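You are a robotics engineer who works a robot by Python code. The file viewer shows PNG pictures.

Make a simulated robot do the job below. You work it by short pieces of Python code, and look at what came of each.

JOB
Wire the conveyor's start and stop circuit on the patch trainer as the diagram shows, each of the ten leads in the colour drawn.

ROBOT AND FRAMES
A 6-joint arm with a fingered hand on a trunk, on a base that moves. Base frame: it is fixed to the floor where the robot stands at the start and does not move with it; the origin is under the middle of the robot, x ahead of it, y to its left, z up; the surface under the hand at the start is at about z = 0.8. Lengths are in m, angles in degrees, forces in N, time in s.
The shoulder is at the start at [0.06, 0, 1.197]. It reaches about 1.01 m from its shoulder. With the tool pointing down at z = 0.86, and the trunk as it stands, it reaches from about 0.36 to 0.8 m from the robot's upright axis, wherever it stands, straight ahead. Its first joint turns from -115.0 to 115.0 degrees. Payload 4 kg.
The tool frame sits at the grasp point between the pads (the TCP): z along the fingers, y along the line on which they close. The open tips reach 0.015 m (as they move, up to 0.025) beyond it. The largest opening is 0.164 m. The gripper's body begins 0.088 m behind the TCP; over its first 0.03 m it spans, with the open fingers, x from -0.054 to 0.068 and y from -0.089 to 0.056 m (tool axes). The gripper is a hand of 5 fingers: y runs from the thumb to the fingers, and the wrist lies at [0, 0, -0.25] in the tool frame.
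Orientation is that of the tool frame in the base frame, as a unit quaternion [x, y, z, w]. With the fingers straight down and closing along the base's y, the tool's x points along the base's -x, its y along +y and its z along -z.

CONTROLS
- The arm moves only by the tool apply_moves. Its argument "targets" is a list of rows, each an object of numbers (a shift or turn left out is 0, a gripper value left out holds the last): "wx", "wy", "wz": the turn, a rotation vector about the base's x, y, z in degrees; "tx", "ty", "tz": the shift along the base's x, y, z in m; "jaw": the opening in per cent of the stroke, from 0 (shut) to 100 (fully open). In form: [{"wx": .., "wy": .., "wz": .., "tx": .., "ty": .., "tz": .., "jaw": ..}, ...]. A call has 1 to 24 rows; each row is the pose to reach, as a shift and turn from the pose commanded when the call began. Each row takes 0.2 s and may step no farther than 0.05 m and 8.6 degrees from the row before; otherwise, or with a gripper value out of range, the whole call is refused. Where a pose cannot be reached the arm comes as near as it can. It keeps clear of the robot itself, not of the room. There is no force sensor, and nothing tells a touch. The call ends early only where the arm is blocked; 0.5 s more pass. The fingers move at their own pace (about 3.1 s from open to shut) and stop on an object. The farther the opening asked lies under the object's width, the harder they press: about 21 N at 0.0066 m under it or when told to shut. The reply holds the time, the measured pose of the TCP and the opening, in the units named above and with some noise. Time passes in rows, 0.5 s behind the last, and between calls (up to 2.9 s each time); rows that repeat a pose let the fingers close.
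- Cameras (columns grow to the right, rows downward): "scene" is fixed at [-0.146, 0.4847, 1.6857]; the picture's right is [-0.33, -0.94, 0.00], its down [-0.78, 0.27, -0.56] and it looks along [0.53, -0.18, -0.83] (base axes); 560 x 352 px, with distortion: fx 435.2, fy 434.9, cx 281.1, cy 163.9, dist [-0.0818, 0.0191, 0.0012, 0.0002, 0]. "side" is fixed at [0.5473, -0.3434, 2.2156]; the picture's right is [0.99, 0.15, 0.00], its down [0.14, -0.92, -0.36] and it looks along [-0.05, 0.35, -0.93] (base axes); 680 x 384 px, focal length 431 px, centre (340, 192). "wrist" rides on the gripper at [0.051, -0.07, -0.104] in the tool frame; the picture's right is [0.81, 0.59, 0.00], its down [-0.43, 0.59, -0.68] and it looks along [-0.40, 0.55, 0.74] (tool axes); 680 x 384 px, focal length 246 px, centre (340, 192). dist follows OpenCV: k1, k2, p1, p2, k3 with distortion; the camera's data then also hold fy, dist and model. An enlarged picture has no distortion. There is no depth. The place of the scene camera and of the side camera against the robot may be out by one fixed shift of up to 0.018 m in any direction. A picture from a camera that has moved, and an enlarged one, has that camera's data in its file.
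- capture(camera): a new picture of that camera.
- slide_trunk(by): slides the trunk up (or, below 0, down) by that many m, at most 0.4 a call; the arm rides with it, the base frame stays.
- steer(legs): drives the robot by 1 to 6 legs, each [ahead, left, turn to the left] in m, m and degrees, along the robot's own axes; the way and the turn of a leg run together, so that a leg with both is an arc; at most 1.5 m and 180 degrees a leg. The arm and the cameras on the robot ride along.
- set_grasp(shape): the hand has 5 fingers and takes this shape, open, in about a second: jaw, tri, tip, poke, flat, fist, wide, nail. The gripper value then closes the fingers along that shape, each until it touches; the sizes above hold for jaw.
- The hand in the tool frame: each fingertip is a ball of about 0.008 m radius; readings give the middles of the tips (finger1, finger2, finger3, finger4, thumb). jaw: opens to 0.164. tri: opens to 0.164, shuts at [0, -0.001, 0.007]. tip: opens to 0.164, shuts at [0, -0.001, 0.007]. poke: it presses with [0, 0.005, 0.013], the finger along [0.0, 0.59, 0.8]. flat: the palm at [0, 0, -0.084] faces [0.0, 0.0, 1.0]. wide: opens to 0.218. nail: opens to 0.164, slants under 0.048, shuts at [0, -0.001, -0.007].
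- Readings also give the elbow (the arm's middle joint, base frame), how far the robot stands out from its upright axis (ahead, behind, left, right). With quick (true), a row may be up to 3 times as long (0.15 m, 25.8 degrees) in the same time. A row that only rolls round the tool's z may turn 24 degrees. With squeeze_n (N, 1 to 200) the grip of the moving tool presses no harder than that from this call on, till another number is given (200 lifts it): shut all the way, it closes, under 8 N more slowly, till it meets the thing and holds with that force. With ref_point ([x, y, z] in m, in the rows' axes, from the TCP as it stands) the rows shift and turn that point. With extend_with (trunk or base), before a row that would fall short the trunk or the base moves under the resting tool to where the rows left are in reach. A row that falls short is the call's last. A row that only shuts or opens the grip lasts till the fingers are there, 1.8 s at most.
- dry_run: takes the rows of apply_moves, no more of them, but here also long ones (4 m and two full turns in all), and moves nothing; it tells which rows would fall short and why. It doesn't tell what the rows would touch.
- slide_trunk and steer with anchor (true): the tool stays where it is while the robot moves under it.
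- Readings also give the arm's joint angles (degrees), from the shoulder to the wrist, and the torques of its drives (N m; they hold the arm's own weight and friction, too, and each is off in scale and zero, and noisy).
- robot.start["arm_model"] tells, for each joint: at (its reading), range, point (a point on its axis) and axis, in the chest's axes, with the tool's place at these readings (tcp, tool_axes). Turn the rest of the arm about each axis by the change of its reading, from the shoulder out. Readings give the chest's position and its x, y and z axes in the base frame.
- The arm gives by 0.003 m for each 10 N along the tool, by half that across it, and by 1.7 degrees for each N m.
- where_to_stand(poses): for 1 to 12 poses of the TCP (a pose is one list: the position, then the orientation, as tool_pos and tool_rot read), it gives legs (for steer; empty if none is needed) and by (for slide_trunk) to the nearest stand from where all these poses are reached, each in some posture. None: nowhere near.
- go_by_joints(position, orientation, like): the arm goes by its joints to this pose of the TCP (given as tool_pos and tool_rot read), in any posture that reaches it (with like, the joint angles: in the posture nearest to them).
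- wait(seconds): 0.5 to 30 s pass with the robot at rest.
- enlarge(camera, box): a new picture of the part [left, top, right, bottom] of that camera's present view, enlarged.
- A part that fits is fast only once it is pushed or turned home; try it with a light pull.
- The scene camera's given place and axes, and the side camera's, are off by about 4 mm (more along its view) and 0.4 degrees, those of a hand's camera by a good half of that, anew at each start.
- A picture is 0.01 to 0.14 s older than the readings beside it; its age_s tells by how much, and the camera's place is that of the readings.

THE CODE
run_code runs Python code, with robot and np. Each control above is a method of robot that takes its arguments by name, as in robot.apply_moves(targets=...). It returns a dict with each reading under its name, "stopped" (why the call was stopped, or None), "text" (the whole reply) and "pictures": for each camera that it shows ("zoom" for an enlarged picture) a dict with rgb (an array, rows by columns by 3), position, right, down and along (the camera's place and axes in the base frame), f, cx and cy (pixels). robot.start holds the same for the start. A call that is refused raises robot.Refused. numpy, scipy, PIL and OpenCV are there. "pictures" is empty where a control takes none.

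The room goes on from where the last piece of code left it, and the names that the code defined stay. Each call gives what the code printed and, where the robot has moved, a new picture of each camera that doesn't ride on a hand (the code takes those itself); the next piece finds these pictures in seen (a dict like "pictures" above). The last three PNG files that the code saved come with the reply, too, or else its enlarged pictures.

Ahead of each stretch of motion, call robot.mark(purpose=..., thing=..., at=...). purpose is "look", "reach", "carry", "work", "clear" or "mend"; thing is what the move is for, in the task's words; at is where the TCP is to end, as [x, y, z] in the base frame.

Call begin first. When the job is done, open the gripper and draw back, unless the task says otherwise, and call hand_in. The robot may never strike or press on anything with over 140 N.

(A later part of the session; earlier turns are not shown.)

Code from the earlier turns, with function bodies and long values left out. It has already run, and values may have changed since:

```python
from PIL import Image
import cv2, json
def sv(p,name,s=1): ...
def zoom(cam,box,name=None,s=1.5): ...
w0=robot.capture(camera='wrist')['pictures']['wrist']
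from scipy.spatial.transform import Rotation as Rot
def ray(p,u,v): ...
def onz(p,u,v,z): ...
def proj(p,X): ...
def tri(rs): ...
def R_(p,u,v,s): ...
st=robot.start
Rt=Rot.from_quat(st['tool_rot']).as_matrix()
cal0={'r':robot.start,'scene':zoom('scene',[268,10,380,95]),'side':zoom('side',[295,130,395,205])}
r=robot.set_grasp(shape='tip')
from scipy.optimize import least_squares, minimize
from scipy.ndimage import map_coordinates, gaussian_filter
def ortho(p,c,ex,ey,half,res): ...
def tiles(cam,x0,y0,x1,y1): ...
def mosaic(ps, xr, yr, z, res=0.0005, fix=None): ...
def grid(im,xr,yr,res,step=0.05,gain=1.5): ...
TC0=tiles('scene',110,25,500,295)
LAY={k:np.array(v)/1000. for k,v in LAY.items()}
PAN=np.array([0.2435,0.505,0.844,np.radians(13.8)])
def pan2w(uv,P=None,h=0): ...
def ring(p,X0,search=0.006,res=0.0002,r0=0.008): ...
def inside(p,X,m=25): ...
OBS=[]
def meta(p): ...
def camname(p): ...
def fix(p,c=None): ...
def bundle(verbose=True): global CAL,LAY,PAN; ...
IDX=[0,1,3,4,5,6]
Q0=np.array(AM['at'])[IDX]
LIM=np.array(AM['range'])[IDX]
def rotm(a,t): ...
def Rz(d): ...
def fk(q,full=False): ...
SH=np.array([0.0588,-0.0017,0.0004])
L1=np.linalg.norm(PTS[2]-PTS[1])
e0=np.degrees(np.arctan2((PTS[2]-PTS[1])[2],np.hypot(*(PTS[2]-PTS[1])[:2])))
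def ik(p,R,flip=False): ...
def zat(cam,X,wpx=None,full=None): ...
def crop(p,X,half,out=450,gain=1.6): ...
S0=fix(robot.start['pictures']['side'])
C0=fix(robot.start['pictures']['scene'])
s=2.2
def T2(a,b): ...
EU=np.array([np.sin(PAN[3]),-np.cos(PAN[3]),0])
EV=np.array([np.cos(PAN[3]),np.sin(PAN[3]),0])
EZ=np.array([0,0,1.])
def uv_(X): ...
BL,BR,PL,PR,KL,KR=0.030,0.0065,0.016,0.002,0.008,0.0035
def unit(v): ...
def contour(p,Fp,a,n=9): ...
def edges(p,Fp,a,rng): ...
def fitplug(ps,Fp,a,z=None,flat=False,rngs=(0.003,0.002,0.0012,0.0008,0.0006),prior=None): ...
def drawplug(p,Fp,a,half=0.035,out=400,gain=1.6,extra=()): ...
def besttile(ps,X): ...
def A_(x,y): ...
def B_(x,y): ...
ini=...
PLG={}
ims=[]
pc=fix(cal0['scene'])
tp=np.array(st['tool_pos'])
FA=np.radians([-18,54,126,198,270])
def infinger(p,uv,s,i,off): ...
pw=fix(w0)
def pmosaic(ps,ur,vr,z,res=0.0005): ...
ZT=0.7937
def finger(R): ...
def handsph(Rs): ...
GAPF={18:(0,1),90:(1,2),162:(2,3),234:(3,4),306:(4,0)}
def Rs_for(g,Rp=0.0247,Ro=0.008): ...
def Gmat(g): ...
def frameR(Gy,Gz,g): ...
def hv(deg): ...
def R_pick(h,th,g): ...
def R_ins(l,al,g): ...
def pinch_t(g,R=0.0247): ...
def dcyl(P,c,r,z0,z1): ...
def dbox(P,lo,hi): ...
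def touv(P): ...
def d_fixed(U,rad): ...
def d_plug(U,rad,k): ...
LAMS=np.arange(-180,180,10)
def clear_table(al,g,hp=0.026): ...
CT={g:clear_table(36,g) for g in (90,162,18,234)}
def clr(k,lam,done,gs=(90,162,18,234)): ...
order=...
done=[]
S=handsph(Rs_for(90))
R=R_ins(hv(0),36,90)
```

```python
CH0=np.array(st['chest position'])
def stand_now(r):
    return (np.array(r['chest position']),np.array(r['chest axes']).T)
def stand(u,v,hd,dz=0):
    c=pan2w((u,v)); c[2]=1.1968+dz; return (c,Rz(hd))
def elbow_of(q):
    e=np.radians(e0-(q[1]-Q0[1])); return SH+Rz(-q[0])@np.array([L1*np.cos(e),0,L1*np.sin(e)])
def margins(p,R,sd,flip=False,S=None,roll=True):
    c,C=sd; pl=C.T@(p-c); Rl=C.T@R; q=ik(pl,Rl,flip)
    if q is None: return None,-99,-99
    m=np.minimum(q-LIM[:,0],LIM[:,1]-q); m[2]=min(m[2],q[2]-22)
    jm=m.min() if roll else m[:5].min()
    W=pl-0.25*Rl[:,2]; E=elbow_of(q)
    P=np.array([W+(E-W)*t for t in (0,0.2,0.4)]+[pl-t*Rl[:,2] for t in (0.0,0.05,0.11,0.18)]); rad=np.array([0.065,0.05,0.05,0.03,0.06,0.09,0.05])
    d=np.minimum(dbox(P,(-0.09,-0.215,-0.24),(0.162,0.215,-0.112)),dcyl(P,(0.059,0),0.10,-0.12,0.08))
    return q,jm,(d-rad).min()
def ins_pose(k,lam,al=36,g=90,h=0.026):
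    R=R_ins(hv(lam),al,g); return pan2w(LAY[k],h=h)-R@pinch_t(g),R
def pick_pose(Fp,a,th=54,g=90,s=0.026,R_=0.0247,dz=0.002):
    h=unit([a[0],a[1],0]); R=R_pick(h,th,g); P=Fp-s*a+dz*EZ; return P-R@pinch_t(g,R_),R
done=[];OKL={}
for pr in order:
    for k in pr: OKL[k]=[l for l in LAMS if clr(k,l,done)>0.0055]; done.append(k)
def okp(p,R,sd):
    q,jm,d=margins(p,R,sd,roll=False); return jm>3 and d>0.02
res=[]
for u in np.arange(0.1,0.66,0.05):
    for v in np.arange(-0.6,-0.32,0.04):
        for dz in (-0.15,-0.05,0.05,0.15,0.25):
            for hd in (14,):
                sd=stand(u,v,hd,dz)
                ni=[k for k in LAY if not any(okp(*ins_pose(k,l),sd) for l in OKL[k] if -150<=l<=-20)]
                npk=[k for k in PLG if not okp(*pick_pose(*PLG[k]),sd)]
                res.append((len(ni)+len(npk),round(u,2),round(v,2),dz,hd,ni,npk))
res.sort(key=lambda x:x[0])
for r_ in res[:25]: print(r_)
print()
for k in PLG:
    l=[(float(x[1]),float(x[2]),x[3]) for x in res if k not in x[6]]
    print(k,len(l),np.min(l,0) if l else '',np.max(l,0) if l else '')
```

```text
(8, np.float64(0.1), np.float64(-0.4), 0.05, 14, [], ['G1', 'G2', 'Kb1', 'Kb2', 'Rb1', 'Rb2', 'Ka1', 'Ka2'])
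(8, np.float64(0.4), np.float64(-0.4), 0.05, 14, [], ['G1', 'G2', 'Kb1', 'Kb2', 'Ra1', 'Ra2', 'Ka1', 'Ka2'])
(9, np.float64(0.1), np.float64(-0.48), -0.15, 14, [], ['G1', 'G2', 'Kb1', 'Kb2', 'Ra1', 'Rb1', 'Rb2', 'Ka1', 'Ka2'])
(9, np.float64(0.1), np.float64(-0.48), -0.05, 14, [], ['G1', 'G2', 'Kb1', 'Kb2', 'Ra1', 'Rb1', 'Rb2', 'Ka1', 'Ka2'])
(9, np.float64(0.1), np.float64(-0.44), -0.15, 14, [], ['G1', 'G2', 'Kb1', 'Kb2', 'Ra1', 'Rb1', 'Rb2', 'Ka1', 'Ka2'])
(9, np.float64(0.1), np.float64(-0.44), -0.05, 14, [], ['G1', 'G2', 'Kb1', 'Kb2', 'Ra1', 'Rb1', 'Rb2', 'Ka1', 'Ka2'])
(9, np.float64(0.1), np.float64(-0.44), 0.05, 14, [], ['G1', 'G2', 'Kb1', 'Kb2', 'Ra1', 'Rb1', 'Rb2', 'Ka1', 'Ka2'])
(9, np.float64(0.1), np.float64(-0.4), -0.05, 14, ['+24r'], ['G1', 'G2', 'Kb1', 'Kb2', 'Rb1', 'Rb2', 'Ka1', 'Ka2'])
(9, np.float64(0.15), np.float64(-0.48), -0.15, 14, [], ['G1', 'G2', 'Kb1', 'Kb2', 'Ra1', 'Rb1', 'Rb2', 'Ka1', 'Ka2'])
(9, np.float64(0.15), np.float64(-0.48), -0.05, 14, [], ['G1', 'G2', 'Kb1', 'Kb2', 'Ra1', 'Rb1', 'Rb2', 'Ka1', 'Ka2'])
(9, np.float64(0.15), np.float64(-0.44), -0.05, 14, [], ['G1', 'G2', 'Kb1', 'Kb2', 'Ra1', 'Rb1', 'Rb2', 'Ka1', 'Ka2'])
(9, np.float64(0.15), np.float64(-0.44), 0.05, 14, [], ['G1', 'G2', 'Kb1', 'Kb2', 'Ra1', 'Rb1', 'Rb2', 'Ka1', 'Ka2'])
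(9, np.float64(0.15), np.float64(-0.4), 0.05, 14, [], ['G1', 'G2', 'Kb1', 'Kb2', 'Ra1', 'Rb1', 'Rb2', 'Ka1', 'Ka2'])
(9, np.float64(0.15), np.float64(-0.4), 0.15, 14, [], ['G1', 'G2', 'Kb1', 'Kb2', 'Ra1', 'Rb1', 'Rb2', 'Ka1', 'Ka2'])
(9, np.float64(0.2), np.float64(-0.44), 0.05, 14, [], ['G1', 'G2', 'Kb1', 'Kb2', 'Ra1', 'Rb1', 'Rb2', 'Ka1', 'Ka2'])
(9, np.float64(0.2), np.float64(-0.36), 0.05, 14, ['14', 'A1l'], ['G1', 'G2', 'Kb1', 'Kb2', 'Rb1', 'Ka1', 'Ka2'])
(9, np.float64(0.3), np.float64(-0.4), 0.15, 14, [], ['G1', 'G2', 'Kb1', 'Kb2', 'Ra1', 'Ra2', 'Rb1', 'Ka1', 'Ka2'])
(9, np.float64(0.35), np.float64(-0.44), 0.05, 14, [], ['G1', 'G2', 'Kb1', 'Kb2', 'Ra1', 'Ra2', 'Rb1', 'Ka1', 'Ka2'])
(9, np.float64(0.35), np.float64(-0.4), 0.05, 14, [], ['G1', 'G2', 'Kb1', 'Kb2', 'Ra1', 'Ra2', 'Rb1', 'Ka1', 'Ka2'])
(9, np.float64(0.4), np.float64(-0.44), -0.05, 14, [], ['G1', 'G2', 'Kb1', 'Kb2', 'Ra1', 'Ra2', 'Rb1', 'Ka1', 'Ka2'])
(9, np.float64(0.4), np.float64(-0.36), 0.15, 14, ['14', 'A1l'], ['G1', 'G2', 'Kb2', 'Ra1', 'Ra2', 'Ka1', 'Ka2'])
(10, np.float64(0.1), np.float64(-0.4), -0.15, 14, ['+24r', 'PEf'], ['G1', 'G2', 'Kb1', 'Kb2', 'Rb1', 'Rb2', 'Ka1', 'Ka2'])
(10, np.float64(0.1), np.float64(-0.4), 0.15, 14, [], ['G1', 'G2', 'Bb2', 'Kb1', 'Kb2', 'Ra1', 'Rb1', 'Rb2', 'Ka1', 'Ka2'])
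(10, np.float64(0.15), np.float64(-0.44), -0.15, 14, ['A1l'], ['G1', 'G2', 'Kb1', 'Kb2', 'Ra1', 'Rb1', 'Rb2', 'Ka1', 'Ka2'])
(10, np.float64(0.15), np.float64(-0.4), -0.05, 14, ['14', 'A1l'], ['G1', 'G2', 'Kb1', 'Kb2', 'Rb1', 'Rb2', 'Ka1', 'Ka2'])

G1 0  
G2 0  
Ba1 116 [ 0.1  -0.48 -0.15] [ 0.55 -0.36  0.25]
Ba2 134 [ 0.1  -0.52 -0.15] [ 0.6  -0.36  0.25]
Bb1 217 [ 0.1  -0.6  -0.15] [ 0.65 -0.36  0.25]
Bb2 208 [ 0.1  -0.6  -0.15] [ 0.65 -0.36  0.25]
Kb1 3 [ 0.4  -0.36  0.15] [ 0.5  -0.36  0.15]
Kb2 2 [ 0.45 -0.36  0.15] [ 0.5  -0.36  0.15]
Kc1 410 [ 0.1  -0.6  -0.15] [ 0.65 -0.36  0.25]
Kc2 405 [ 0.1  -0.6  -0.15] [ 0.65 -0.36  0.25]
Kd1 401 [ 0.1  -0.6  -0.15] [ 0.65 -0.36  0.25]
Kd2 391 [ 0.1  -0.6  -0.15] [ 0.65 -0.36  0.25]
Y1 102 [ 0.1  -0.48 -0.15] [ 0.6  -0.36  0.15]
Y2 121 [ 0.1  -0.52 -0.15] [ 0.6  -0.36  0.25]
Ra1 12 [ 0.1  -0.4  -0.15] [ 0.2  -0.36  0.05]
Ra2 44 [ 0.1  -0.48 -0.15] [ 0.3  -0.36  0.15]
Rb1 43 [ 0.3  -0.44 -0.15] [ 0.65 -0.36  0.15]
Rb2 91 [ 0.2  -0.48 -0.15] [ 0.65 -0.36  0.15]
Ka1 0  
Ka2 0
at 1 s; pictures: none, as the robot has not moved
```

```python
from scipy.interpolate import PchipInterpolator, CubicSpline
from scipy.spatial.transform import Slerp
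LAST=r
def pose(r=None):
    r=LAST if r is None else r
    return np.array(r['tool_pos']),Rot.from_quat(r['tool_rot']).as_matrix()
def ang(Ra,Rb): return np.degrees(np.linalg.norm(Rot.from_matrix(Ra@Rb.T).as_rotvec()))
def mkpath(keys,ref=np.zeros(3),vmax=0.04,wmax=7.5,vend=0.35,vstart=0.45,start=None,nmax=None):
    """keys: (place of the tool point ref, orientation); gives poses, one a row, on a smooth way with soft ends"""
    p0,R0=pose() if start is None else start
    P=[p0+R0@ref]+[np.asarray(k[0],float) for k in keys]; Rs=[R0]+[k[1] for k in keys]
    t=np.r_[0,np.cumsum([max(np.linalg.norm(P[i+1]-P[i])/0.04,ang(Rs[i+1],Rs[i])/7.5,1e-3) for i in range(len(P)-1)])]
    fp=PchipInterpolator(t,np.array(P)); Q=Rot.from_matrix(np.array(Rs)).as_quat()
    for i in range(1,len(Q)):
        if Q[i]@Q[i-1]<0: Q[i]*=-1
    fq=PchipInterpolator(t,Q)
    def at(s):
        R=Rot.from_quat(fq(s)); return fp(s)-R.apply(ref),R
    ss=np.linspace(0,t[-1],600); pp,RR=at(ss)
    c=np.maximum(np.linalg.norm(np.diff(pp,axis=0),axis=1)/vmax,np.degrees((RR[1:]*RR[:-1].inv()).magnitude())/wmax); C=np.r_[0,np.cumsum(c+1e-9)]
    for n in range(1,200):
        i=np.arange(n); w=np.minimum(1,np.minimum(vstart+0.35*i,vend+0.3*(n-1-i)))
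        if w.sum()>=C[-1]: break
    s=np.interp(np.cumsum(w)/w.sum()*C[-1],C,ss); pp,RR=at(s)
    return [(pp[i],RR[i].as_matrix()) for i in range(n)]
def torows(path,jaw=None,start=None):
    p0,R0=pose() if start is None else start; rows=[]
    for i,(p,R) in enumerate(path):
        w=np.degrees(Rot.from_matrix(R@R0.T).as_rotvec()); d=p-p0
        row=dict(tx=float(d[0]),ty=float(d[1]),tz=float(d[2]),wx=float(w[0]),wy=float(w[1]),wz=float(w[2]))
        j=jaw[i] if isinstance(jaw,(list,tuple,np.ndarray)) else jaw
        if j is not None: row['jaw']=float(j)
        rows.append(row)
    return rows
DONE=[]
def check(path,Rs,sd=None,q0=None,verbose=True,skip=()):
    sd=stand_now(LAST) if sd is None else sd; S=handsph(Rs); qp=np.array(LAST['joint angles'])[IDX] if q0 is None else q0
    worst={}; jm=99; cm=9; step=0; q5=99; Qs=[]
    for p,R in path:
        c=[margins(p,R,sd,f) for f in (False,True)]
        if c[0][0] is None:
            if verbose: print('out of reach')
            return None
        q,j,d=min(c,key=lambda x:np.abs(x[0]-qp).sum())
        step=max(step,np.abs(q-qp).max()); qp=q; jm=min(jm,j); cm=min(cm,d); q5=min(q5,abs(q[4])); Qs.append(q)
        W=p-0.25*R[:,2]; E=sd[0]+sd[1]@elbow_of(q)
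        U=touv(np.vstack([S[:,:3]@R.T+p,[W+(E-W)*t for t in (0.15,0.3,0.5)]])); rad=np.r_[S[:,3],0.05,0.05,0.055]
        o=d_fixed(U,rad)
        for k in DONE:
            if k not in skip: o[k]=d_plug(U,rad,k)
        for n in o: worst[n]=min(worst.get(n,9),o[n].min())
    out=dict(n=len(path),jm=jm,chest=cm,step=step,q5=q5,q=qp,worst=worst,Qs=np.array(Qs))
    if verbose: print('rows',len(path),'joint margin %.0f chest %.3f step %.0f min q5 %.0f'%(jm,cm,step,q5),'end',np.round(qp),{k:round(float(v)*1000) for k,v in worst.items() if v<0.03})
    return out
def go(path,jaw=None,**kw):
    global LAST
    start=pose(); i=0; n=len(path); parts=int(np.ceil(n/24))
    jaw=list(jaw) if isinstance(jaw,(list,tuple,np.ndarray)) else [jaw]*n
    for part in np.array_split(np.arange(n),parts):
        LAST=robot.apply_moves(targets=torows([path[k] for k in part],[jaw[k] for k in part],start),**kw)
        start=path[part[-1]]
        if LAST['stopped']: print('STOPPED',LAST['stopped'],LAST['text']); return False
    p,R=pose(); print('t',LAST['clock'],'err mm',np.round((p-path[-1][0])*1000,1),'deg %.2f'%ang(R,path[-1][1]),'width',LAST['gripper_width'],'q',LAST['joint angles'])
    return True
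def jawR(R): return (2*R-0.016)/0.164*100
sd=stand_now(LAST)
for g in (90,162,18,234):
    p,R=pick_pose(*PLG['Rb2'],g=g); print(g,margins(p,R,sd))
    for lam in (-160,-140,-120,-100):
        print('    ',lam,margins(*ins_pose('23',lam,g=g),sd))
```

```text
90 (array([-16.9414,  69.2957,  77.1598,  63.3535,  64.1028,  37.5405]), np.float64(16.89718133650709), np.float64(0.3228186654252002))
     -160 (array([-59.3267,  41.5761, 120.8209, -47.5349,  46.0059, 157.676 ]), np.float64(14.324043096558114), np.float64(0.0871331603547475))
     -140 (array([-61.7493,  38.2188, 130.3757, -67.6686,  39.0236, 161.8481]), np.float64(10.151900223402322), np.float64(0.05927685740789493))
     -120 (array([-61.3596,  35.5944, 139.7082, -96.0013,  35.263 , 172.0014]), np.float64(-0.0014062532604839362), np.float64(0.0058066307654769805))
     -100 (array([ -56.3961,   34.2198,  147.6682, -129.4267,   37.1876, -177.5611]), np.float64(-5.561121495156129), np.float64(-0.02624600480741604))
162 (array([-16.9414,  69.2957,  77.1598,  63.3535,  64.1028, -34.4595]), np.float64(16.89718133650709), np.float64(0.3228186654252002))
     -160 (array([-59.3267,  41.5761, 120.8209, -47.5349,  46.0059,  85.6759]), np.float64(26.17911055723195), np.float64(0.0871331603547475))
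     -140 (array([-61.7493,  38.2188, 130.3757, -67.6686,  39.0236,  89.8481]), np.float64(16.624305673767168), np.float64(0.05927685740789493))
     -120 (array([-61.3596,  35.5944, 139.7082, -96.0013,  35.263 , 100.0014]), np.float64(7.2917589266979235), np.float64(0.0058066307654769805))
     -100 (array([ -56.3961,   34.2198,  147.6682, -129.4267,   37.1876,  110.439 ]), np.float64(-0.6682489651324488), np.float64(-0.02624600480741604))
18 (array([-16.9414,  69.2957,  77.1598,  63.3535,  64.1028, 109.5405]), np.float64(16.89718133650709), np.float64(0.3228186654252002))
     -160 (array([ -59.3267,   41.5761,  120.8209,  -47.5349,   46.0059, -130.3241]), np.float64(26.17911055723195), np.float64(0.0871331603547475))
     -140 (array([ -61.7493,   38.2188,  130.3757,  -67.6686,   39.0236, -126.1519]), np.float64(16.624305673767168), np.float64(0.05927685740789493))
     -120 (array([ -61.3596,   35.5944,  139.7082,  -96.0013,   35.263 , -115.9986]), np.float64(7.2917589266979235), np.float64(0.0058066307654769805))
     -100 (array([ -56.3961,   34.2198,  147.6682, -129.4267,   37.1876, -105.5611]), np.float64(-0.6682489651324488), np.float64(-0.02624600480741604))
234 (array([ -16.9414,   69.2957,   77.1598,   63.3535,   64.1028, -106.4595]), np.float64(16.89718133650709), np.float64(0.3228186654252002))
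     -160 (array([-59.3267,  41.5761, 120.8209, -47.5349,  46.0059,  13.6759]), np.float64(26.17911055723195), np.float64(0.0871331603547475))
     -140 (array([-61.7493,  38.2188, 130.3757, -67.6686,  39.0236,  17.8481]), np.float64(16.624305673767168), np.float64(0.05927685740789493))
     -120 (array([-61.3596,  35.5944, 139.7082, -96.0013,  35.263 ,  28.0014]), np.float64(7.2917589266979235), np.float64(0.0058066307654769805))
     -100 (array([ -56.3961,   34.2198,  147.6682, -129.4267,   37.1876,   38.4389]), np.float64(-0.6682489651324488), np.float64(-0.02624600480741604))
at 1 s; pictures: none, as the robot has not moved
```

```python
g=90; Fp,a=PLG['Rb2']
p,R=pick_pose(Fp,a,th=52,g=g); ref=pinch_t(g); P=p+R@ref
robot.mark(purpose='reach',thing='red lead, first plug',at=[float(x) for x in p])
LAST=robot.set_grasp(shape='jaw')
p0,R0=pose(); Rm=Slerp([0,1],Rot.from_matrix([R0,R]))(0.75).as_matrix()
path=mkpath([(P+np.array([-0.02,-0.04,0.13]),Rm),(P+0.024*EZ,R)],ref,wmax=8)
check(path,[0.05]*5)
d=robot.dry_run(targets=torows(path)[:24]); print(d['text'])
```

```text
rows 22 joint margin 3 chest 0.213 step 6 min q5 54 end [-18.  65.  80.  62.  63.  40.] {'table': 9}
every row is in reach
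fingertips at the last pose, as now bent (base frame): [[0.622, 0.414, 0.866], [0.616, 0.344, 0.786], [0.519, 0.301, 0.786], [0.463, 0.344, 0.866], [0.527, 0.415, 0.914]]
at 2 s; pictures: scene, side
```

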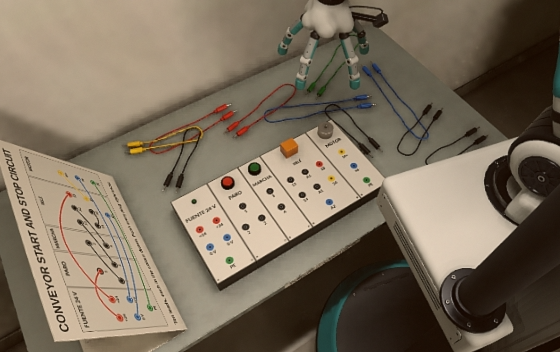

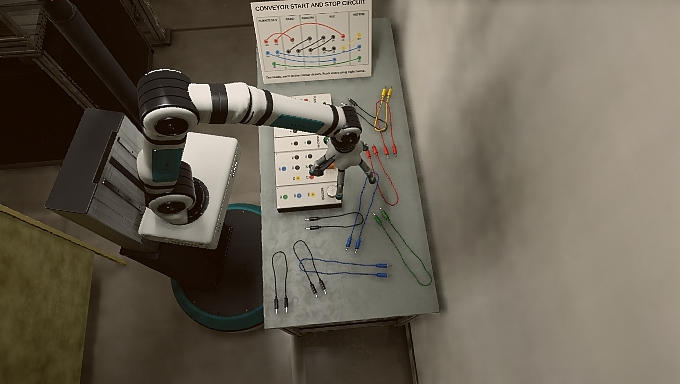

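```python
go(path,jawR(0.027))
print(LAST['fingertips'])
def look(X,cams=('wrist','scene','side'),wz=2.6):
    out=[]
    for c in cams:
        if c=='wrist':
            full=robot.capture(camera='wrist')['pictures']['wrist']; out.append(zat('wrist',X,680/wz,full))
        else: out.append(zat(c,X))
    return out
wfull=robot.capture(camera='wrist')['pictures']['wrist']; sv({'rgb':np.clip(wfull['rgb']*1.4,0,255)},'a.png',1.8)
L=look(Fp-0.01*a+0.005*EZ)
p,R=pose(); FTP=np.array(LAST['fingertips'])@R.T+p
Image.fromarray(np.hstack([drawplug(q,Fp,a,0.05,520,extra=FTP) for q in L])).save('b.png')
```

```text
t 7.0 err mm [-0.1 -1.  -0.6] deg 0.13 width 0.0381 q [-17.4, 64.7, 0.0, 80.6, 61.6, 62.9, 39.4]
[[0.0257, -0.0074, 0.0063], [0.0161, 0.0227, 0.0056], [-0.0161, 0.0223, 0.006], [-0.0252, -0.0079, 0.0062], [0.0009, -0.0264, 0.0067]]
at 7 s; pictures: scene, side, a.png, b.png
```

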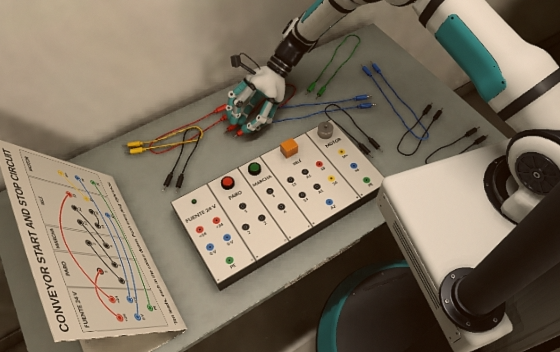

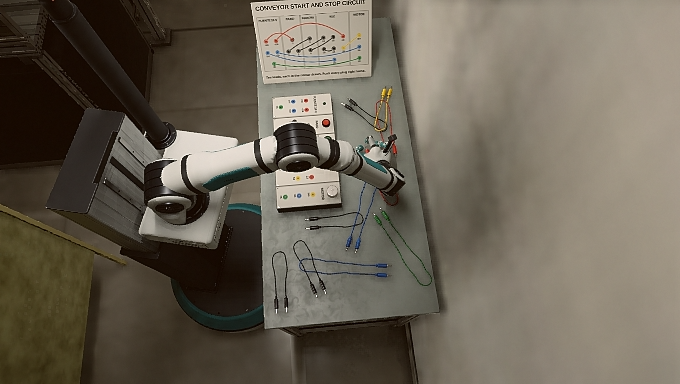

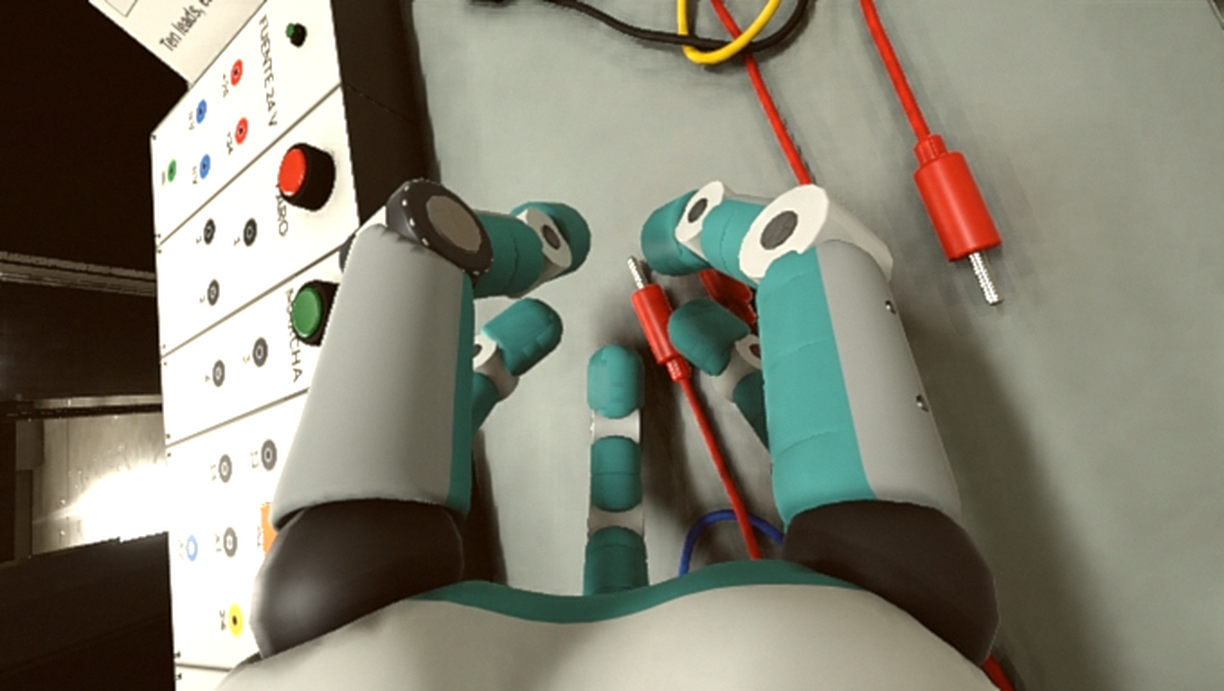

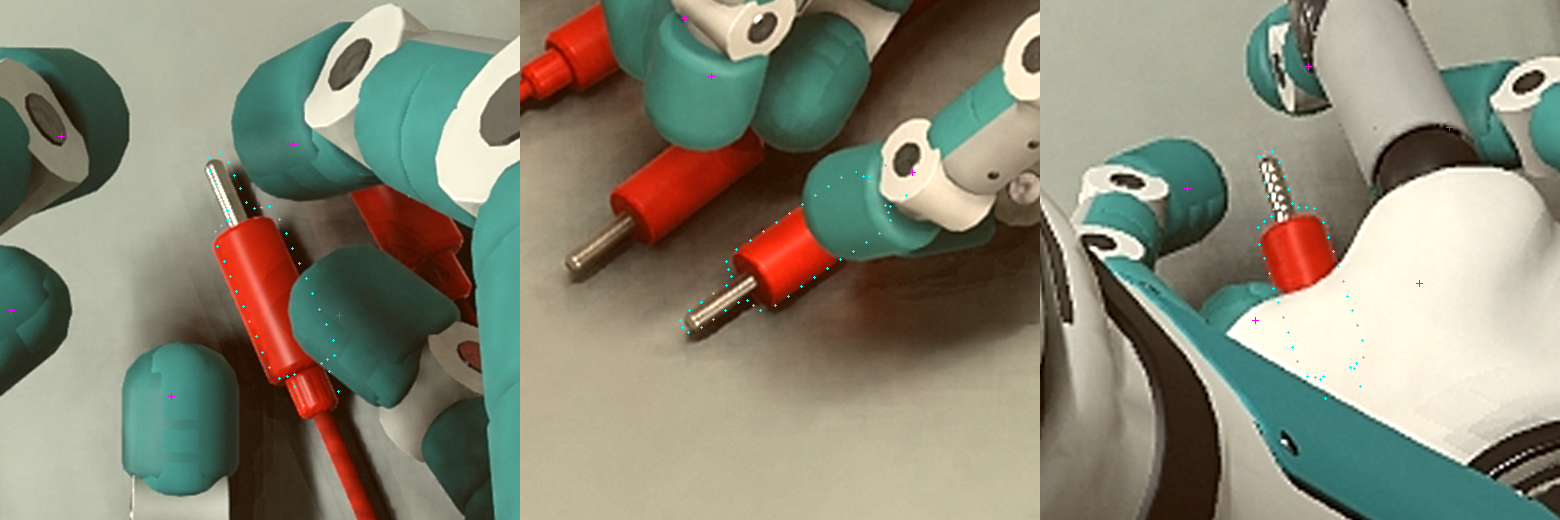

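```python
def addsockets(p,keys=None,search=0.004,minshare=0.75,maxinc=75):
    n=[]
    for k in (keys or LAY):
        if k in DONE: continue
        X=pan2w(LAY[k]); q=fix(p)
        if not inside(q,X,30): continue
        if np.degrees(np.arccos(abs(unit(X-q['position'])[2])))>maxinc: continue
        try: o=ring(q,X,search)
        except Exception as e: o=None
        if o and o[2]>minshare and abs(o[3]-0.008)<0.0005:
            OBS.append((camname(p),{a:b for a,b in p.items() if a not in('rgb','g')},k,o[0])); n.append((k,np.round((o[4]-X)[:2]*1000,1).tolist()))
    return n
for box in ([70,20,240,116],[70,110,240,206],[70,240,240,336]):
    print(addsockets(zoom('wrist',box),search=0.007))
for c in ([0.03,0.0],[0.34,0.0]):
    for cam in ('side','scene'): print(cam,addsockets(zat(cam,pan2w(c))))
f=bundle()
for k in ('Rb2','Ra1'):
    Fp,a=PLG[k]; ps=look(Fp-0.01*a,wz=4)
    F2,a2,q=fitplug(ps[1:],Fp,a,flat=True,rngs=(0.004,0.003,0.002,0.0012,0.0008,0.0006)); print(k,'fixed',F2,a2,q)
    F3,a3,q=fitplug(ps[:1],F2,a2,flat=True,rngs=(0.004,0.003,0.002,0.0012,0.0008,0.0006)); print(k,'wrist',F3,a3,q)
    F4,a4,q=fitplug(ps,F2,a2,flat=True); print(k,'all',F4,a4,q)
    Image.fromarray(np.hstack([drawplug(q,F2,a2,0.035,500) for q in ps])).save('a.png' if k=='Rb2' else 'b.png')
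```

```text
[('+24l', [-2.5, 0.7]), ('+24r', [-2.7, 0.6]), ('0Vl', [-2.8, 0.7]), ('0Vr', [-3.0, 0.6]), ('PEf', [-3.1, 0.7])]
[('1', [-3.0, 0.2]), ('2l', [-3.2, 0.3]), ('2r', [-3.5, 0.0]), ('3', [-3.3, -0.3])]
[('13', [-3.5, -0.8]), ('14', [-4.0, -0.8]), ('A1l', [-4.1, -1.3]), ('A2', [-4.6, -1.4])]
side [('+24l', [0.0, 0.1]), ('+24r', [-0.0, 0.1]), ('0Vl', [-0.0, 0.1]), ('0Vr', [-0.1, 0.0]), ('PEf', [-0.0, 0.1])]
scene [('+24l', [0.0, -0.0]), ('+24r', [0.0, -0.1]), ('0Vl', [-0.0, -0.1]), ('0Vr', [-0.0, -0.1]), ('PEf', [-0.0, -0.1]), ('2l', [-0.0, -0.2]), ('2r', [-0.0, -0.2])]
side [('23', [0.0, -0.0]), ('24', [-0.0, -0.0]), ('M+', [0.0, -0.0]), ('M-', [-0.0, 0.0]), ('PEm', [0.1, 0.0])]
scene [('A1u', [-0.1, 0.1]), ('23', [-0.0, 0.1]), ('14', [-0.1, -0.0]), ('A1l', [-0.1, 0.0]), ('24', [-0.0, 0.1]), ('M+', [-0.0, 0.2]), ('M-', [-0.0, 0.1]), ('PEm', [0.1, 0.1])]
scene [ 6.3763  6.7078 -5.832 ] [-0.1116 -0.17   -0.1785]
side [ 4.4538  4.9503 -0.6897] [0.2074 0.1442 0.1664]
wrist [ 0.5747  0.2069 -0.2995] [ 0.0787  0.0376 -0.0955]
panel [0.2491 0.5151 0.8402 0.2412] 13.817265767411815 sd [0.8382 1.1307 1.7434 2.4578] pitch 0.04711920915225912 rms 0.3666566539300415
{'+24l': np.float64(0.0), '+24r': np.float64(40.1), '0Vl': np.float64(0.0), '0Vr': np.float64(40.1), 'PEf': np.float64(20.1), '1': np.float64(105.1), '2l': np.float64(85.2), '2r': np.float64(125.3), '3': np.float64(175.4), '4': np.float64(175.4), '13': np.float64(230.6), 'A1u': np.float64(270.6), '23': np.float64(310.8), '14': np.float64(230.6), 'A1l': np.float64(270.6), '24': np.float64(310.8), 'A2': np.float64(270.6), 'M+': np.float64(375.9), 'M-': np.float64(375.9), 'PEm': np.float64(375.9)}
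Rb2 fixed [0.5458 0.3764 0.8013] [-0.3913  0.9202  0.0002] (54, 69)
Rb2 wrist [0.5452 0.3767 0.8001] [-0.389   0.9212  0.0001] (39, 41)
Rb2 all [0.5458 0.3764 0.8013] [-0.3916  0.9201  0.0005] (86, 104)
Ra1 fixed [0.6498 0.3789 0.8008] [ 0.2722 -0.9622 -0.0002] (59, 77)
Ra1 wrist [0.6507 0.3793 0.7983] [ 0.2739 -0.9618 -0.    ] (44, 49)
Ra1 all [0.6503 0.3788 0.8002] [ 0.2758 -0.9612 -0.0003] (93, 119)
at 7 s; pictures: a.png, b.png
```

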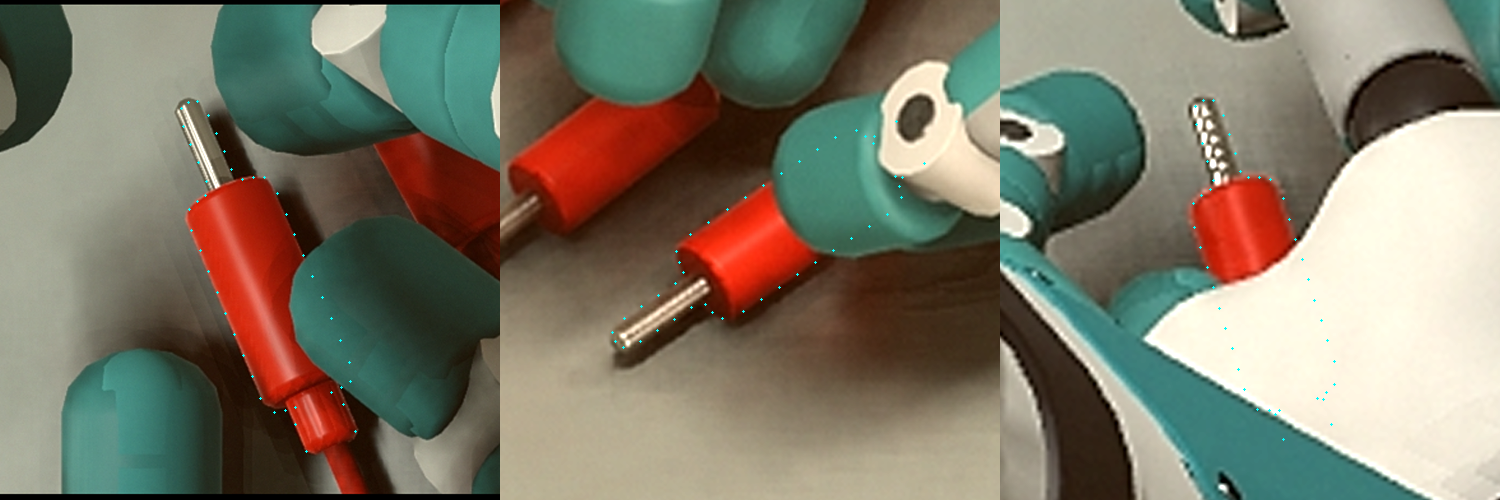

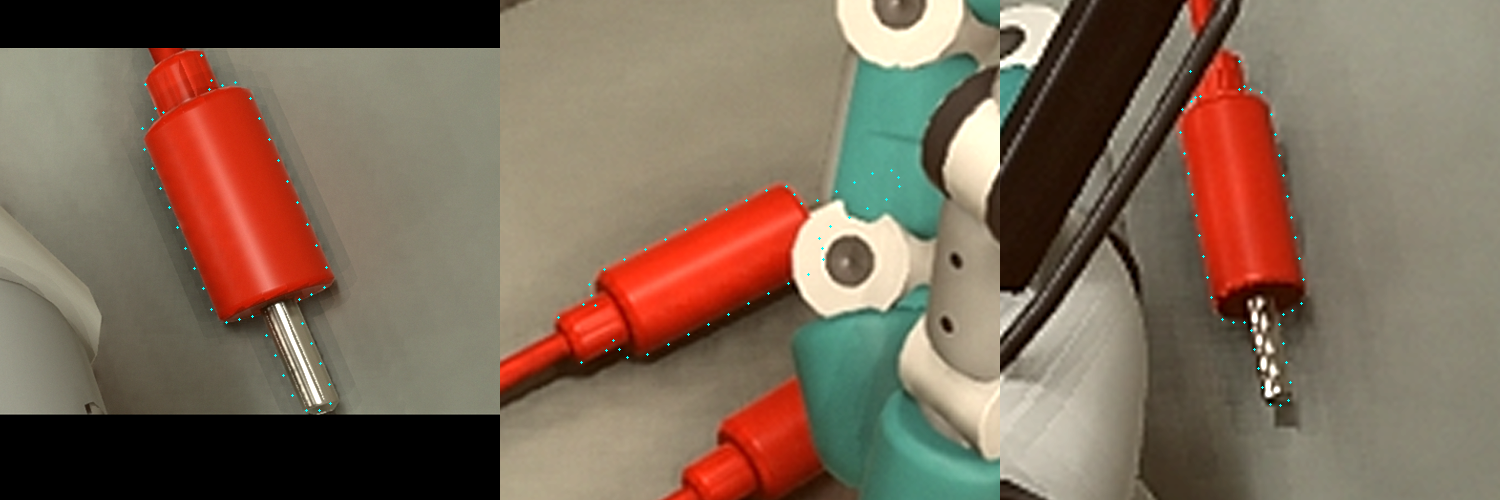

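```python
Fp,a=PLG['Rb2']; ps=[fix(x) for x in look(Fp-0.01*a,wz=4)]
Fp,a,q=fitplug(ps,Fp,a,flat=True,rngs=(0.004,0.003,0.002,0.0012,0.0008,0.0006))
for it in range(3):
    E=[edges(p,Fp,a,0.0008) for p in ps]
    def res(x):
        global BL,BR,PL,PR,KR
        BL,BR,PL,PR,KR=x[4:9]; F2=Fp+x[:3]; a2=Rz(x[3]*1000)@a
        return np.concatenate([(((proj(p,contour(p,F2,a2)[0])-e)*n).sum(1)/sc)[ok]/w for p,(e,n,ok,sc),w in zip(ps,E,(0.0001,0.0002,0.0003))])
    ff=least_squares(res,[0,0,0,0,BL,BR,PL,PR,KR],loss='cauchy',x_scale=1e-3); res(ff.x); Fp=Fp+ff.x[:3]; a=Rz(ff.x[3]*1000)@a
    print(Fp,a,ff.x[4:]*1000)
Image.fromarray(np.hstack([drawplug(q,Fp,a,0.035,500) for q in ps])).save('a.png')
print(np.array([robot.capture(camera='side').get('fingertips',None) is not None]))
```

```text
[0.5458 0.3764 0.8013] [-0.3961  0.9182  0.0005] [29.8297  6.4629 16.2862  1.7978  3.7994]
[0.5458 0.3764 0.8013] [-0.3966  0.918   0.0005] [29.8347  6.4479 16.5946  1.7927  3.8366]
[0.5458 0.3764 0.8013] [-0.3974  0.9176  0.0005] [29.776   6.441  16.6106  1.7781  3.817 ]
[False]
at 7 s; pictures: a.png
```

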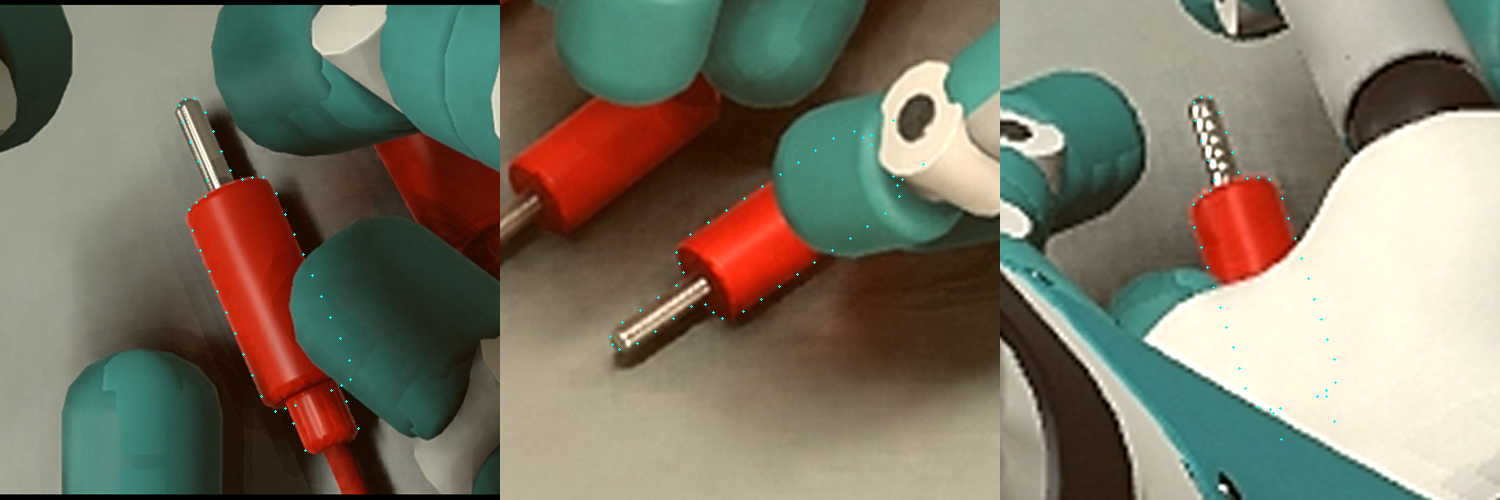

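```python
BL,BR,PL,PR,KR=0.030,0.0065,0.0165,0.0019,0.0038; ZT=0.7948
EU=np.array([np.sin(PAN[3]),-np.cos(PAN[3]),0]); EV=np.array([np.cos(PAN[3]),np.sin(PAN[3]),0])
PLG['Rb2']=(Fp,a); h=unit([a[0],a[1],0])
R=R_pick(h,52,g); ref=pinch_t(g,0.029)+np.array([0,0.0005,-0.001])
def Pk(s,z): X=Fp-s*h; X[2]=ZT+0.008+z; return X
path=mkpath([(Pk(0.032,0.009),R),(Pk(0.031,0.003),R),(Pk(0.0265,0.0015),R)],ref,vmax=0.008)
check(path,[0.029]*5)
go(path,jawR(0.029)); print(LAST['fingertips'],LAST['joint torques'])
def tipsW(): p,R=pose(); return np.array(LAST['fingertips'])@R.T+p
print(tipsW())
L=look(Fp-0.015*a,wz=3.5)
Image.fromarray(np.hstack([drawplug(q,Fp,a,0.04,520,extra=tipsW()) for q in L])).save('b.png')
```

```text
rows 5 joint margin 18 chest 0.319 step 1 min q5 62 end [-18.  67.  79.  63.  62.  38.] {'table': 1}
t 8.5 err mm [-0.2 -0.9  2.7] deg 0.55 width 0.0418 q [-17.4, 66.6, 0.0, 79.6, 62.1, 61.7, 38.8]
[[0.0264, -0.009, 0.0064], [0.0175, 0.0209, 0.0058], [-0.0173, 0.0218, 0.0064], [-0.027, -0.009, 0.0052], [0.0004, -0.0295, 0.0074]] [-2.66, -21.77, -0.82, -2.31, 0.08, -0.07, 0.02]
[[0.5721 0.3806 0.8326]
 [0.5715 0.3595 0.8096]
 [0.5396 0.3457 0.8086]
 [0.5235 0.3586 0.8334]
 [0.5429 0.3828 0.8481]]
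at 9 s; pictures: scene, side, b.png
```

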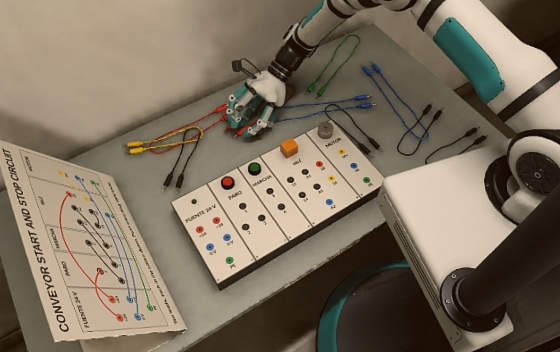

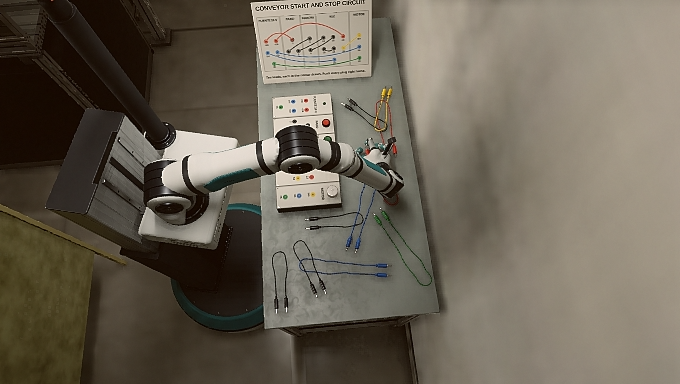

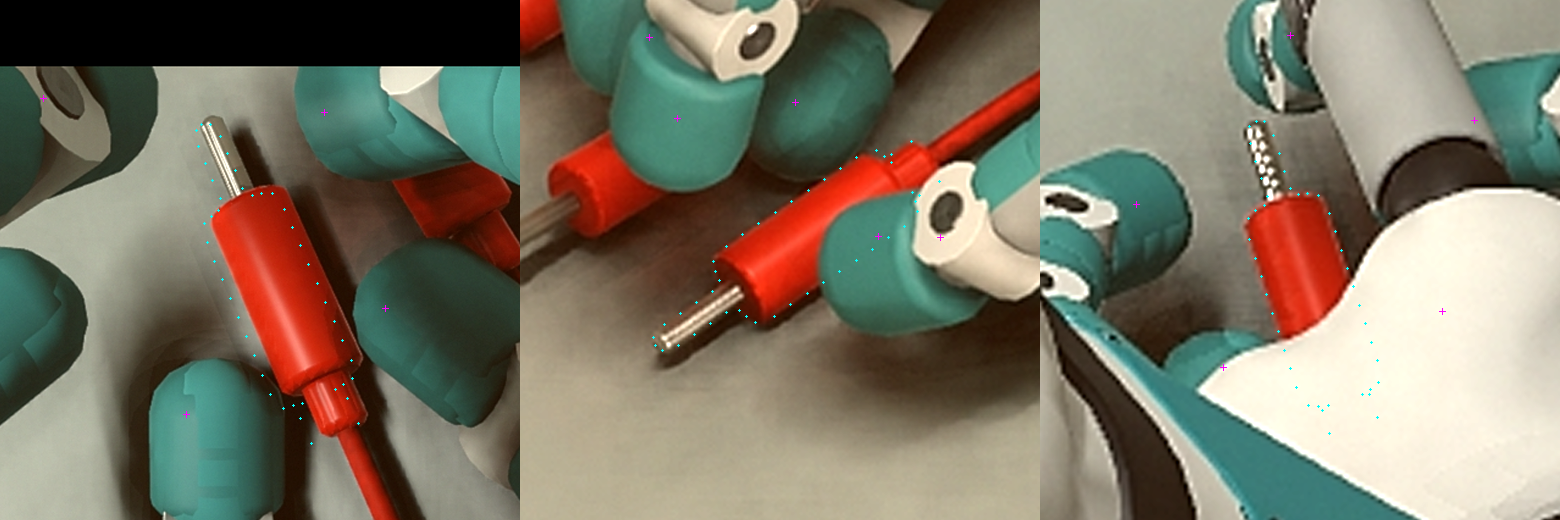

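```python
p,R=pose(); S=handsph([0.029]*5); SW=S[:,:3]@R.T+p
X=p-0.03*R[:,2]-0.02*EZ
z=zat('scene',X); im,M=crop(z,X,0.075,900,1.8); q=fix(z)
for P_,rad in list(zip(SW,S[:,3]))[9:45]:
    u=M@np.r_[proj(q,P_),1]; cv2.circle(im,(int(u[0]),int(u[1])),2,(255,0,255),-1)
Image.fromarray(im).save('a.png')
wfull=robot.capture(camera='wrist')['pictures']['wrist']; sv({'rgb':np.clip(wfull['rgb']*1.6,0,255)},'b.png',2)
wz=zat('wrist',Fp-0.015*a,190,wfull)
F3,a3,q=fitplug([wz],Fp,a,flat=True,rngs=(0.004,0.003,0.002,0.0012,0.0008,0.0006)); print(F3,a3,q,(F3-Fp)*1000)
print(meta(wfull)); print(p+R@np.array([0.051,-0.07,-0.104]))
r2=robot.wait(seconds=0.5); print(r2['text'])
```

```text
[0.5463 0.3781 0.7993] [-0.4007  0.9162 -0.0001] (46, 49) [ 0.5447  1.6342 -1.9727]
{'position': array([0.6158, 0.3447, 0.9473]), 'right': array([ 0.8883, -0.0182, -0.4589]), 'down': array([-0.0427, -0.9982, -0.0432]), 'along': array([-0.4572,  0.058 , -0.8874]), 'f': 245.9, 'cx': 340.0, 'cy': 192.0, 'age_s': 0.029}
[0.6139 0.346  0.9491]
clock: 9.0
tool_pos: [0.552, 0.3608, 0.8301]
tool_rot: [0.883, 0.182, -0.087, -0.425]
gripper_width: 0.0418
shape: jaw
fingertips: [[0.0264, -0.009, 0.0064], [0.0173, 0.0221, 0.0057], [-0.0172, 0.0218, 0.005], [-0.027, -0.009, 0.0052], [0.0004, -0.0295, 0.0074]]
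joint angles: [-17.4, 66.5, 0.0, 79.6, 62.1, 61.7, 38.9]
joint torques: [-1.92, -20.53, -1.34, -1.92, -0.01, -0.35, 0.04]
elbow: [0.3839, 0.1015, 1.301]
trunk travel left (down, up): [-0.725, 0.265]
robot x, y, heading: [0.0003, -0.002, -0.2]
stands out: [0.694, 0.308, 0.394, 0.308]
chest position: [0.0019, 0.002, 1.1971]
chest axes: [[1.0, 0.0, -0.0014], [0.0, 1.0, -0.001], [0.0014, 0.001, 1.0]]
at 9 s; pictures: scene, side, a.png, b.png
```

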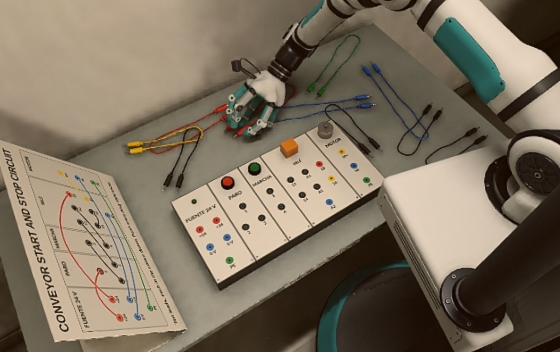

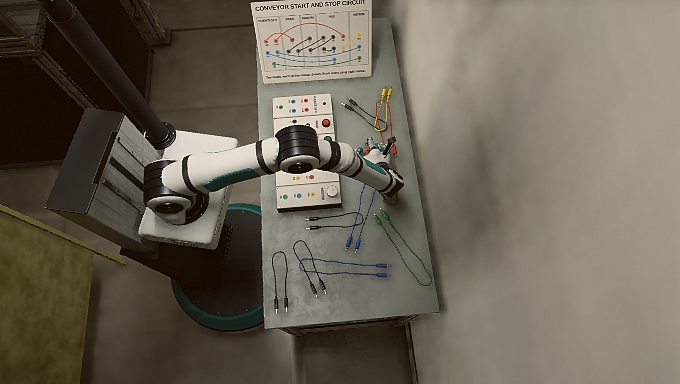

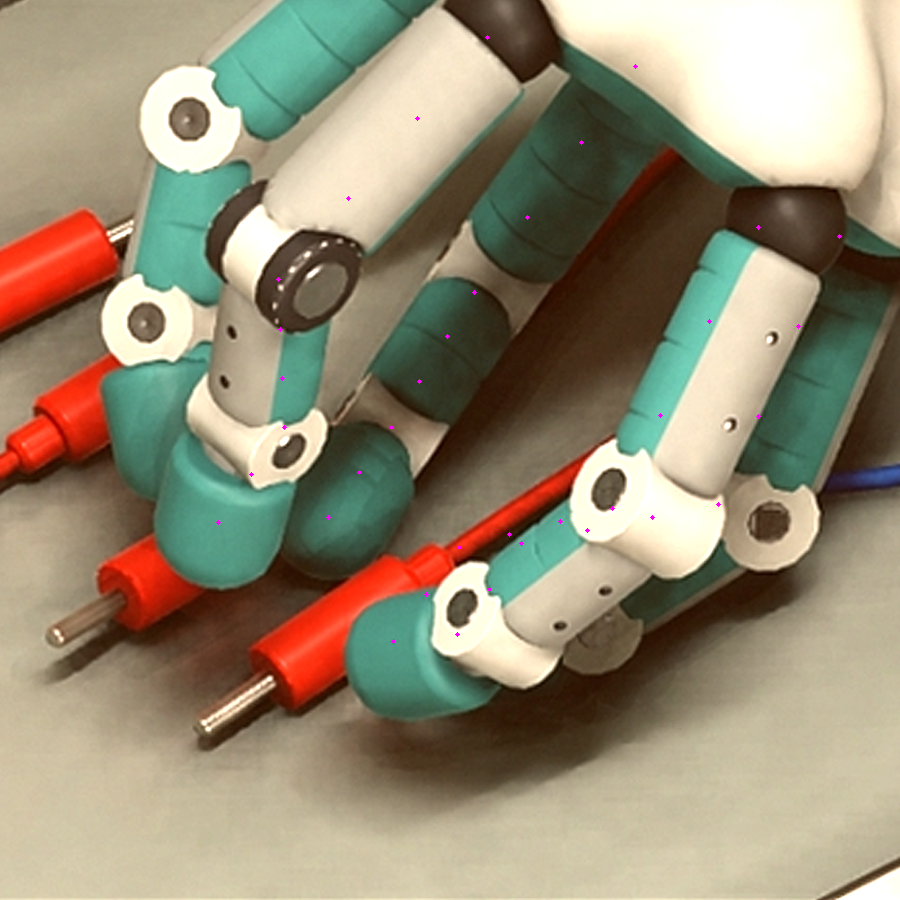

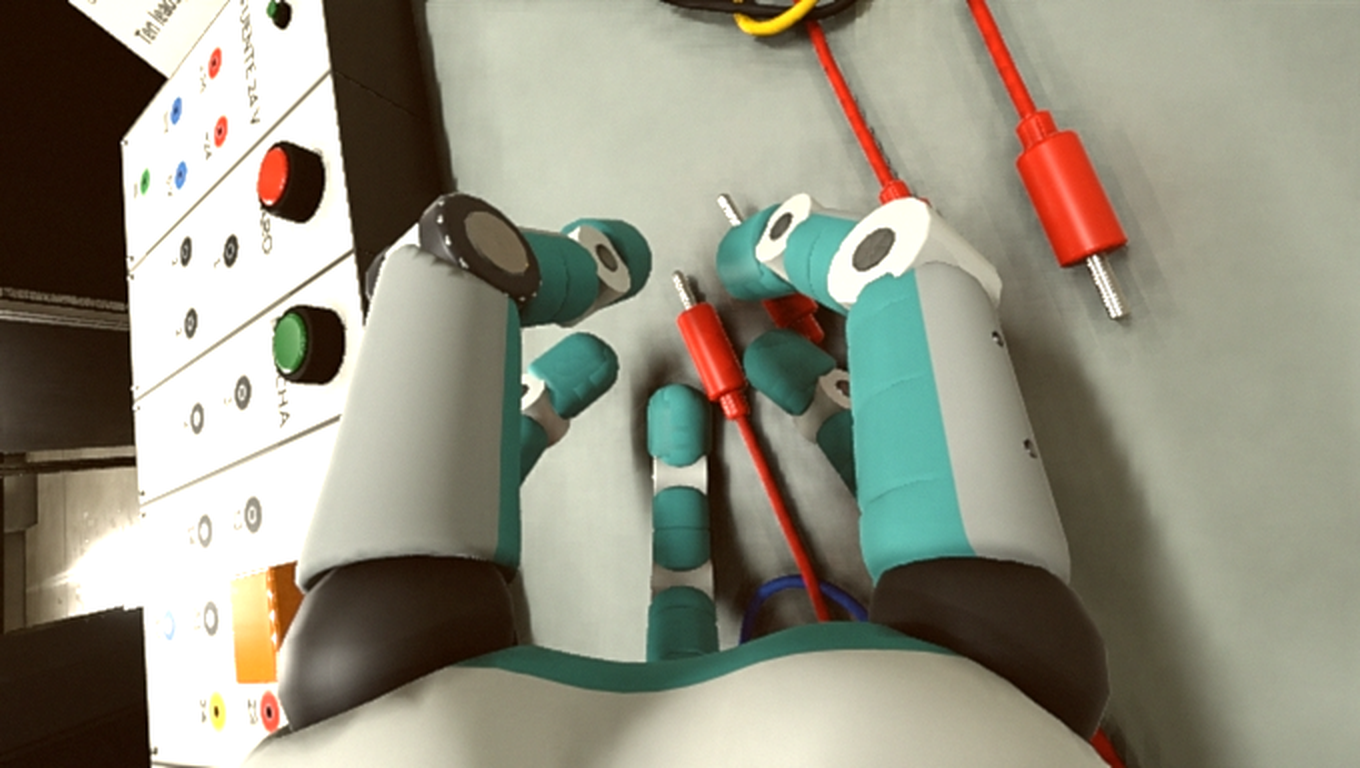

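```python
LAST=r2; p,R=pose(); Mi=np.linalg.inv(np.vstack([M,[0,0,1]]))
capS={(0,'pip'):(189,119),(0,'dip'):(146,322),(4,'pip'):(320,288),(4,'dip'):(288,451),(3,'pip'):(608,488),(3,'dip'):(463,607),(2,'pip'):(768,522),(2,'dip'):(602,632)}
capW={(4,'pip'):(496,247),(4,'dip'):(605,257),(0,'pip'):(874,249),(0,'dip'):(782,226),(1,'dip'):(842,388)}
qs=fix(z); qw=fix(wfull)
def capX(i,kind,x,cam,dp,Rr=None):
    er=np.array([np.cos(FA[i]),np.sin(FA[i]),0]); et=np.cross(EZ,er); r_,z_,w_=x[0:3] if kind=='pip' else x[3:6]
    if i==4 and kind=='pip': w_=w_+x[6]
    g_=np.sign((cam['position']-p)@(R@et)); return p+dp+R@(r_*er+z_*EZ+g_*w_*et)
def res(x):
    out=[]
    for (i,k),uv in capS.items():
        out+=list((proj(qs,capX(i,k,x,qs,x[7:10]))-(Mi@np.r_[uv,1])[:2])*0.4)
    for (i,k),uv in capW.items():
        out+=list((proj(qw,capX(i,k,x,qw,x[10:13]))-((np.array(uv)+.5)/2-.5))*0.35)
    out+=list((x[7:10]-x[10:13]-np.array([-0.0005,-0.0016,0.002]))/0.002)
    out+=list((x[10:13])/0.01)
    return np.array(out)
ff=least_squares(res,[0.054,-0.035,0.011,0.029,-0.012,0.01,0.001,0,0,0,0,0,0],x_scale=1e-3); print(ff.x*1000,np.round(ff.fun,2))
print('in tool axes',R.T@ff.x[7:10]*1000,R.T@ff.x[10:13]*1000)
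for i in (1,2):
    er=np.array([np.cos(FA[i]),np.sin(FA[i]),0])
    print(i,[ (p+ff.x[7:10]+R@(ff.x[j]*er+ff.x[j+1]*EZ))[2]-ZT for j in (0,3)])
z2=zat('wrist',tipsW()[2]*0.5+tipsW()[1]*0.5,150,wfull); sv({'rgb':np.clip(z2['rgb']*2.2,0,255)},'a.png',2)
z3=zat('side',p-0.02*R[:,2]); sv({'rgb':np.clip(z3['rgb']*2.0,0,255)},'b.png',2)
```

```text
[ 59.0246 -36.5472   8.8758  43.7631  -6.7187   8.9162  -0.977    2.438   -3.9131  -3.0142   3.5864  -2.2596  -4.371 ] [-0.03 -0.1   2.08 -0.15 -0.47  0.03 -2.99  1.91  0.5   0.61 -0.28 -1.88  1.2   0.44  0.07 -1.14  1.09  0.91 -0.92 -3.68 -0.13 -0.01 -1.29  1.77  0.91  0.84
 -0.32 -0.03 -0.32  0.36 -0.23 -0.44]
in tool axes [ 0.691   5.2    -1.6804] [2.3977 5.5969 0.    ]
1 [np.float64(0.01781275801935167), np.float64(0.008838794372375336)]
2 [np.float64(0.017739419832256353), np.float64(0.008784418602169719)]
at 9 s; pictures: a.png, b.png
```

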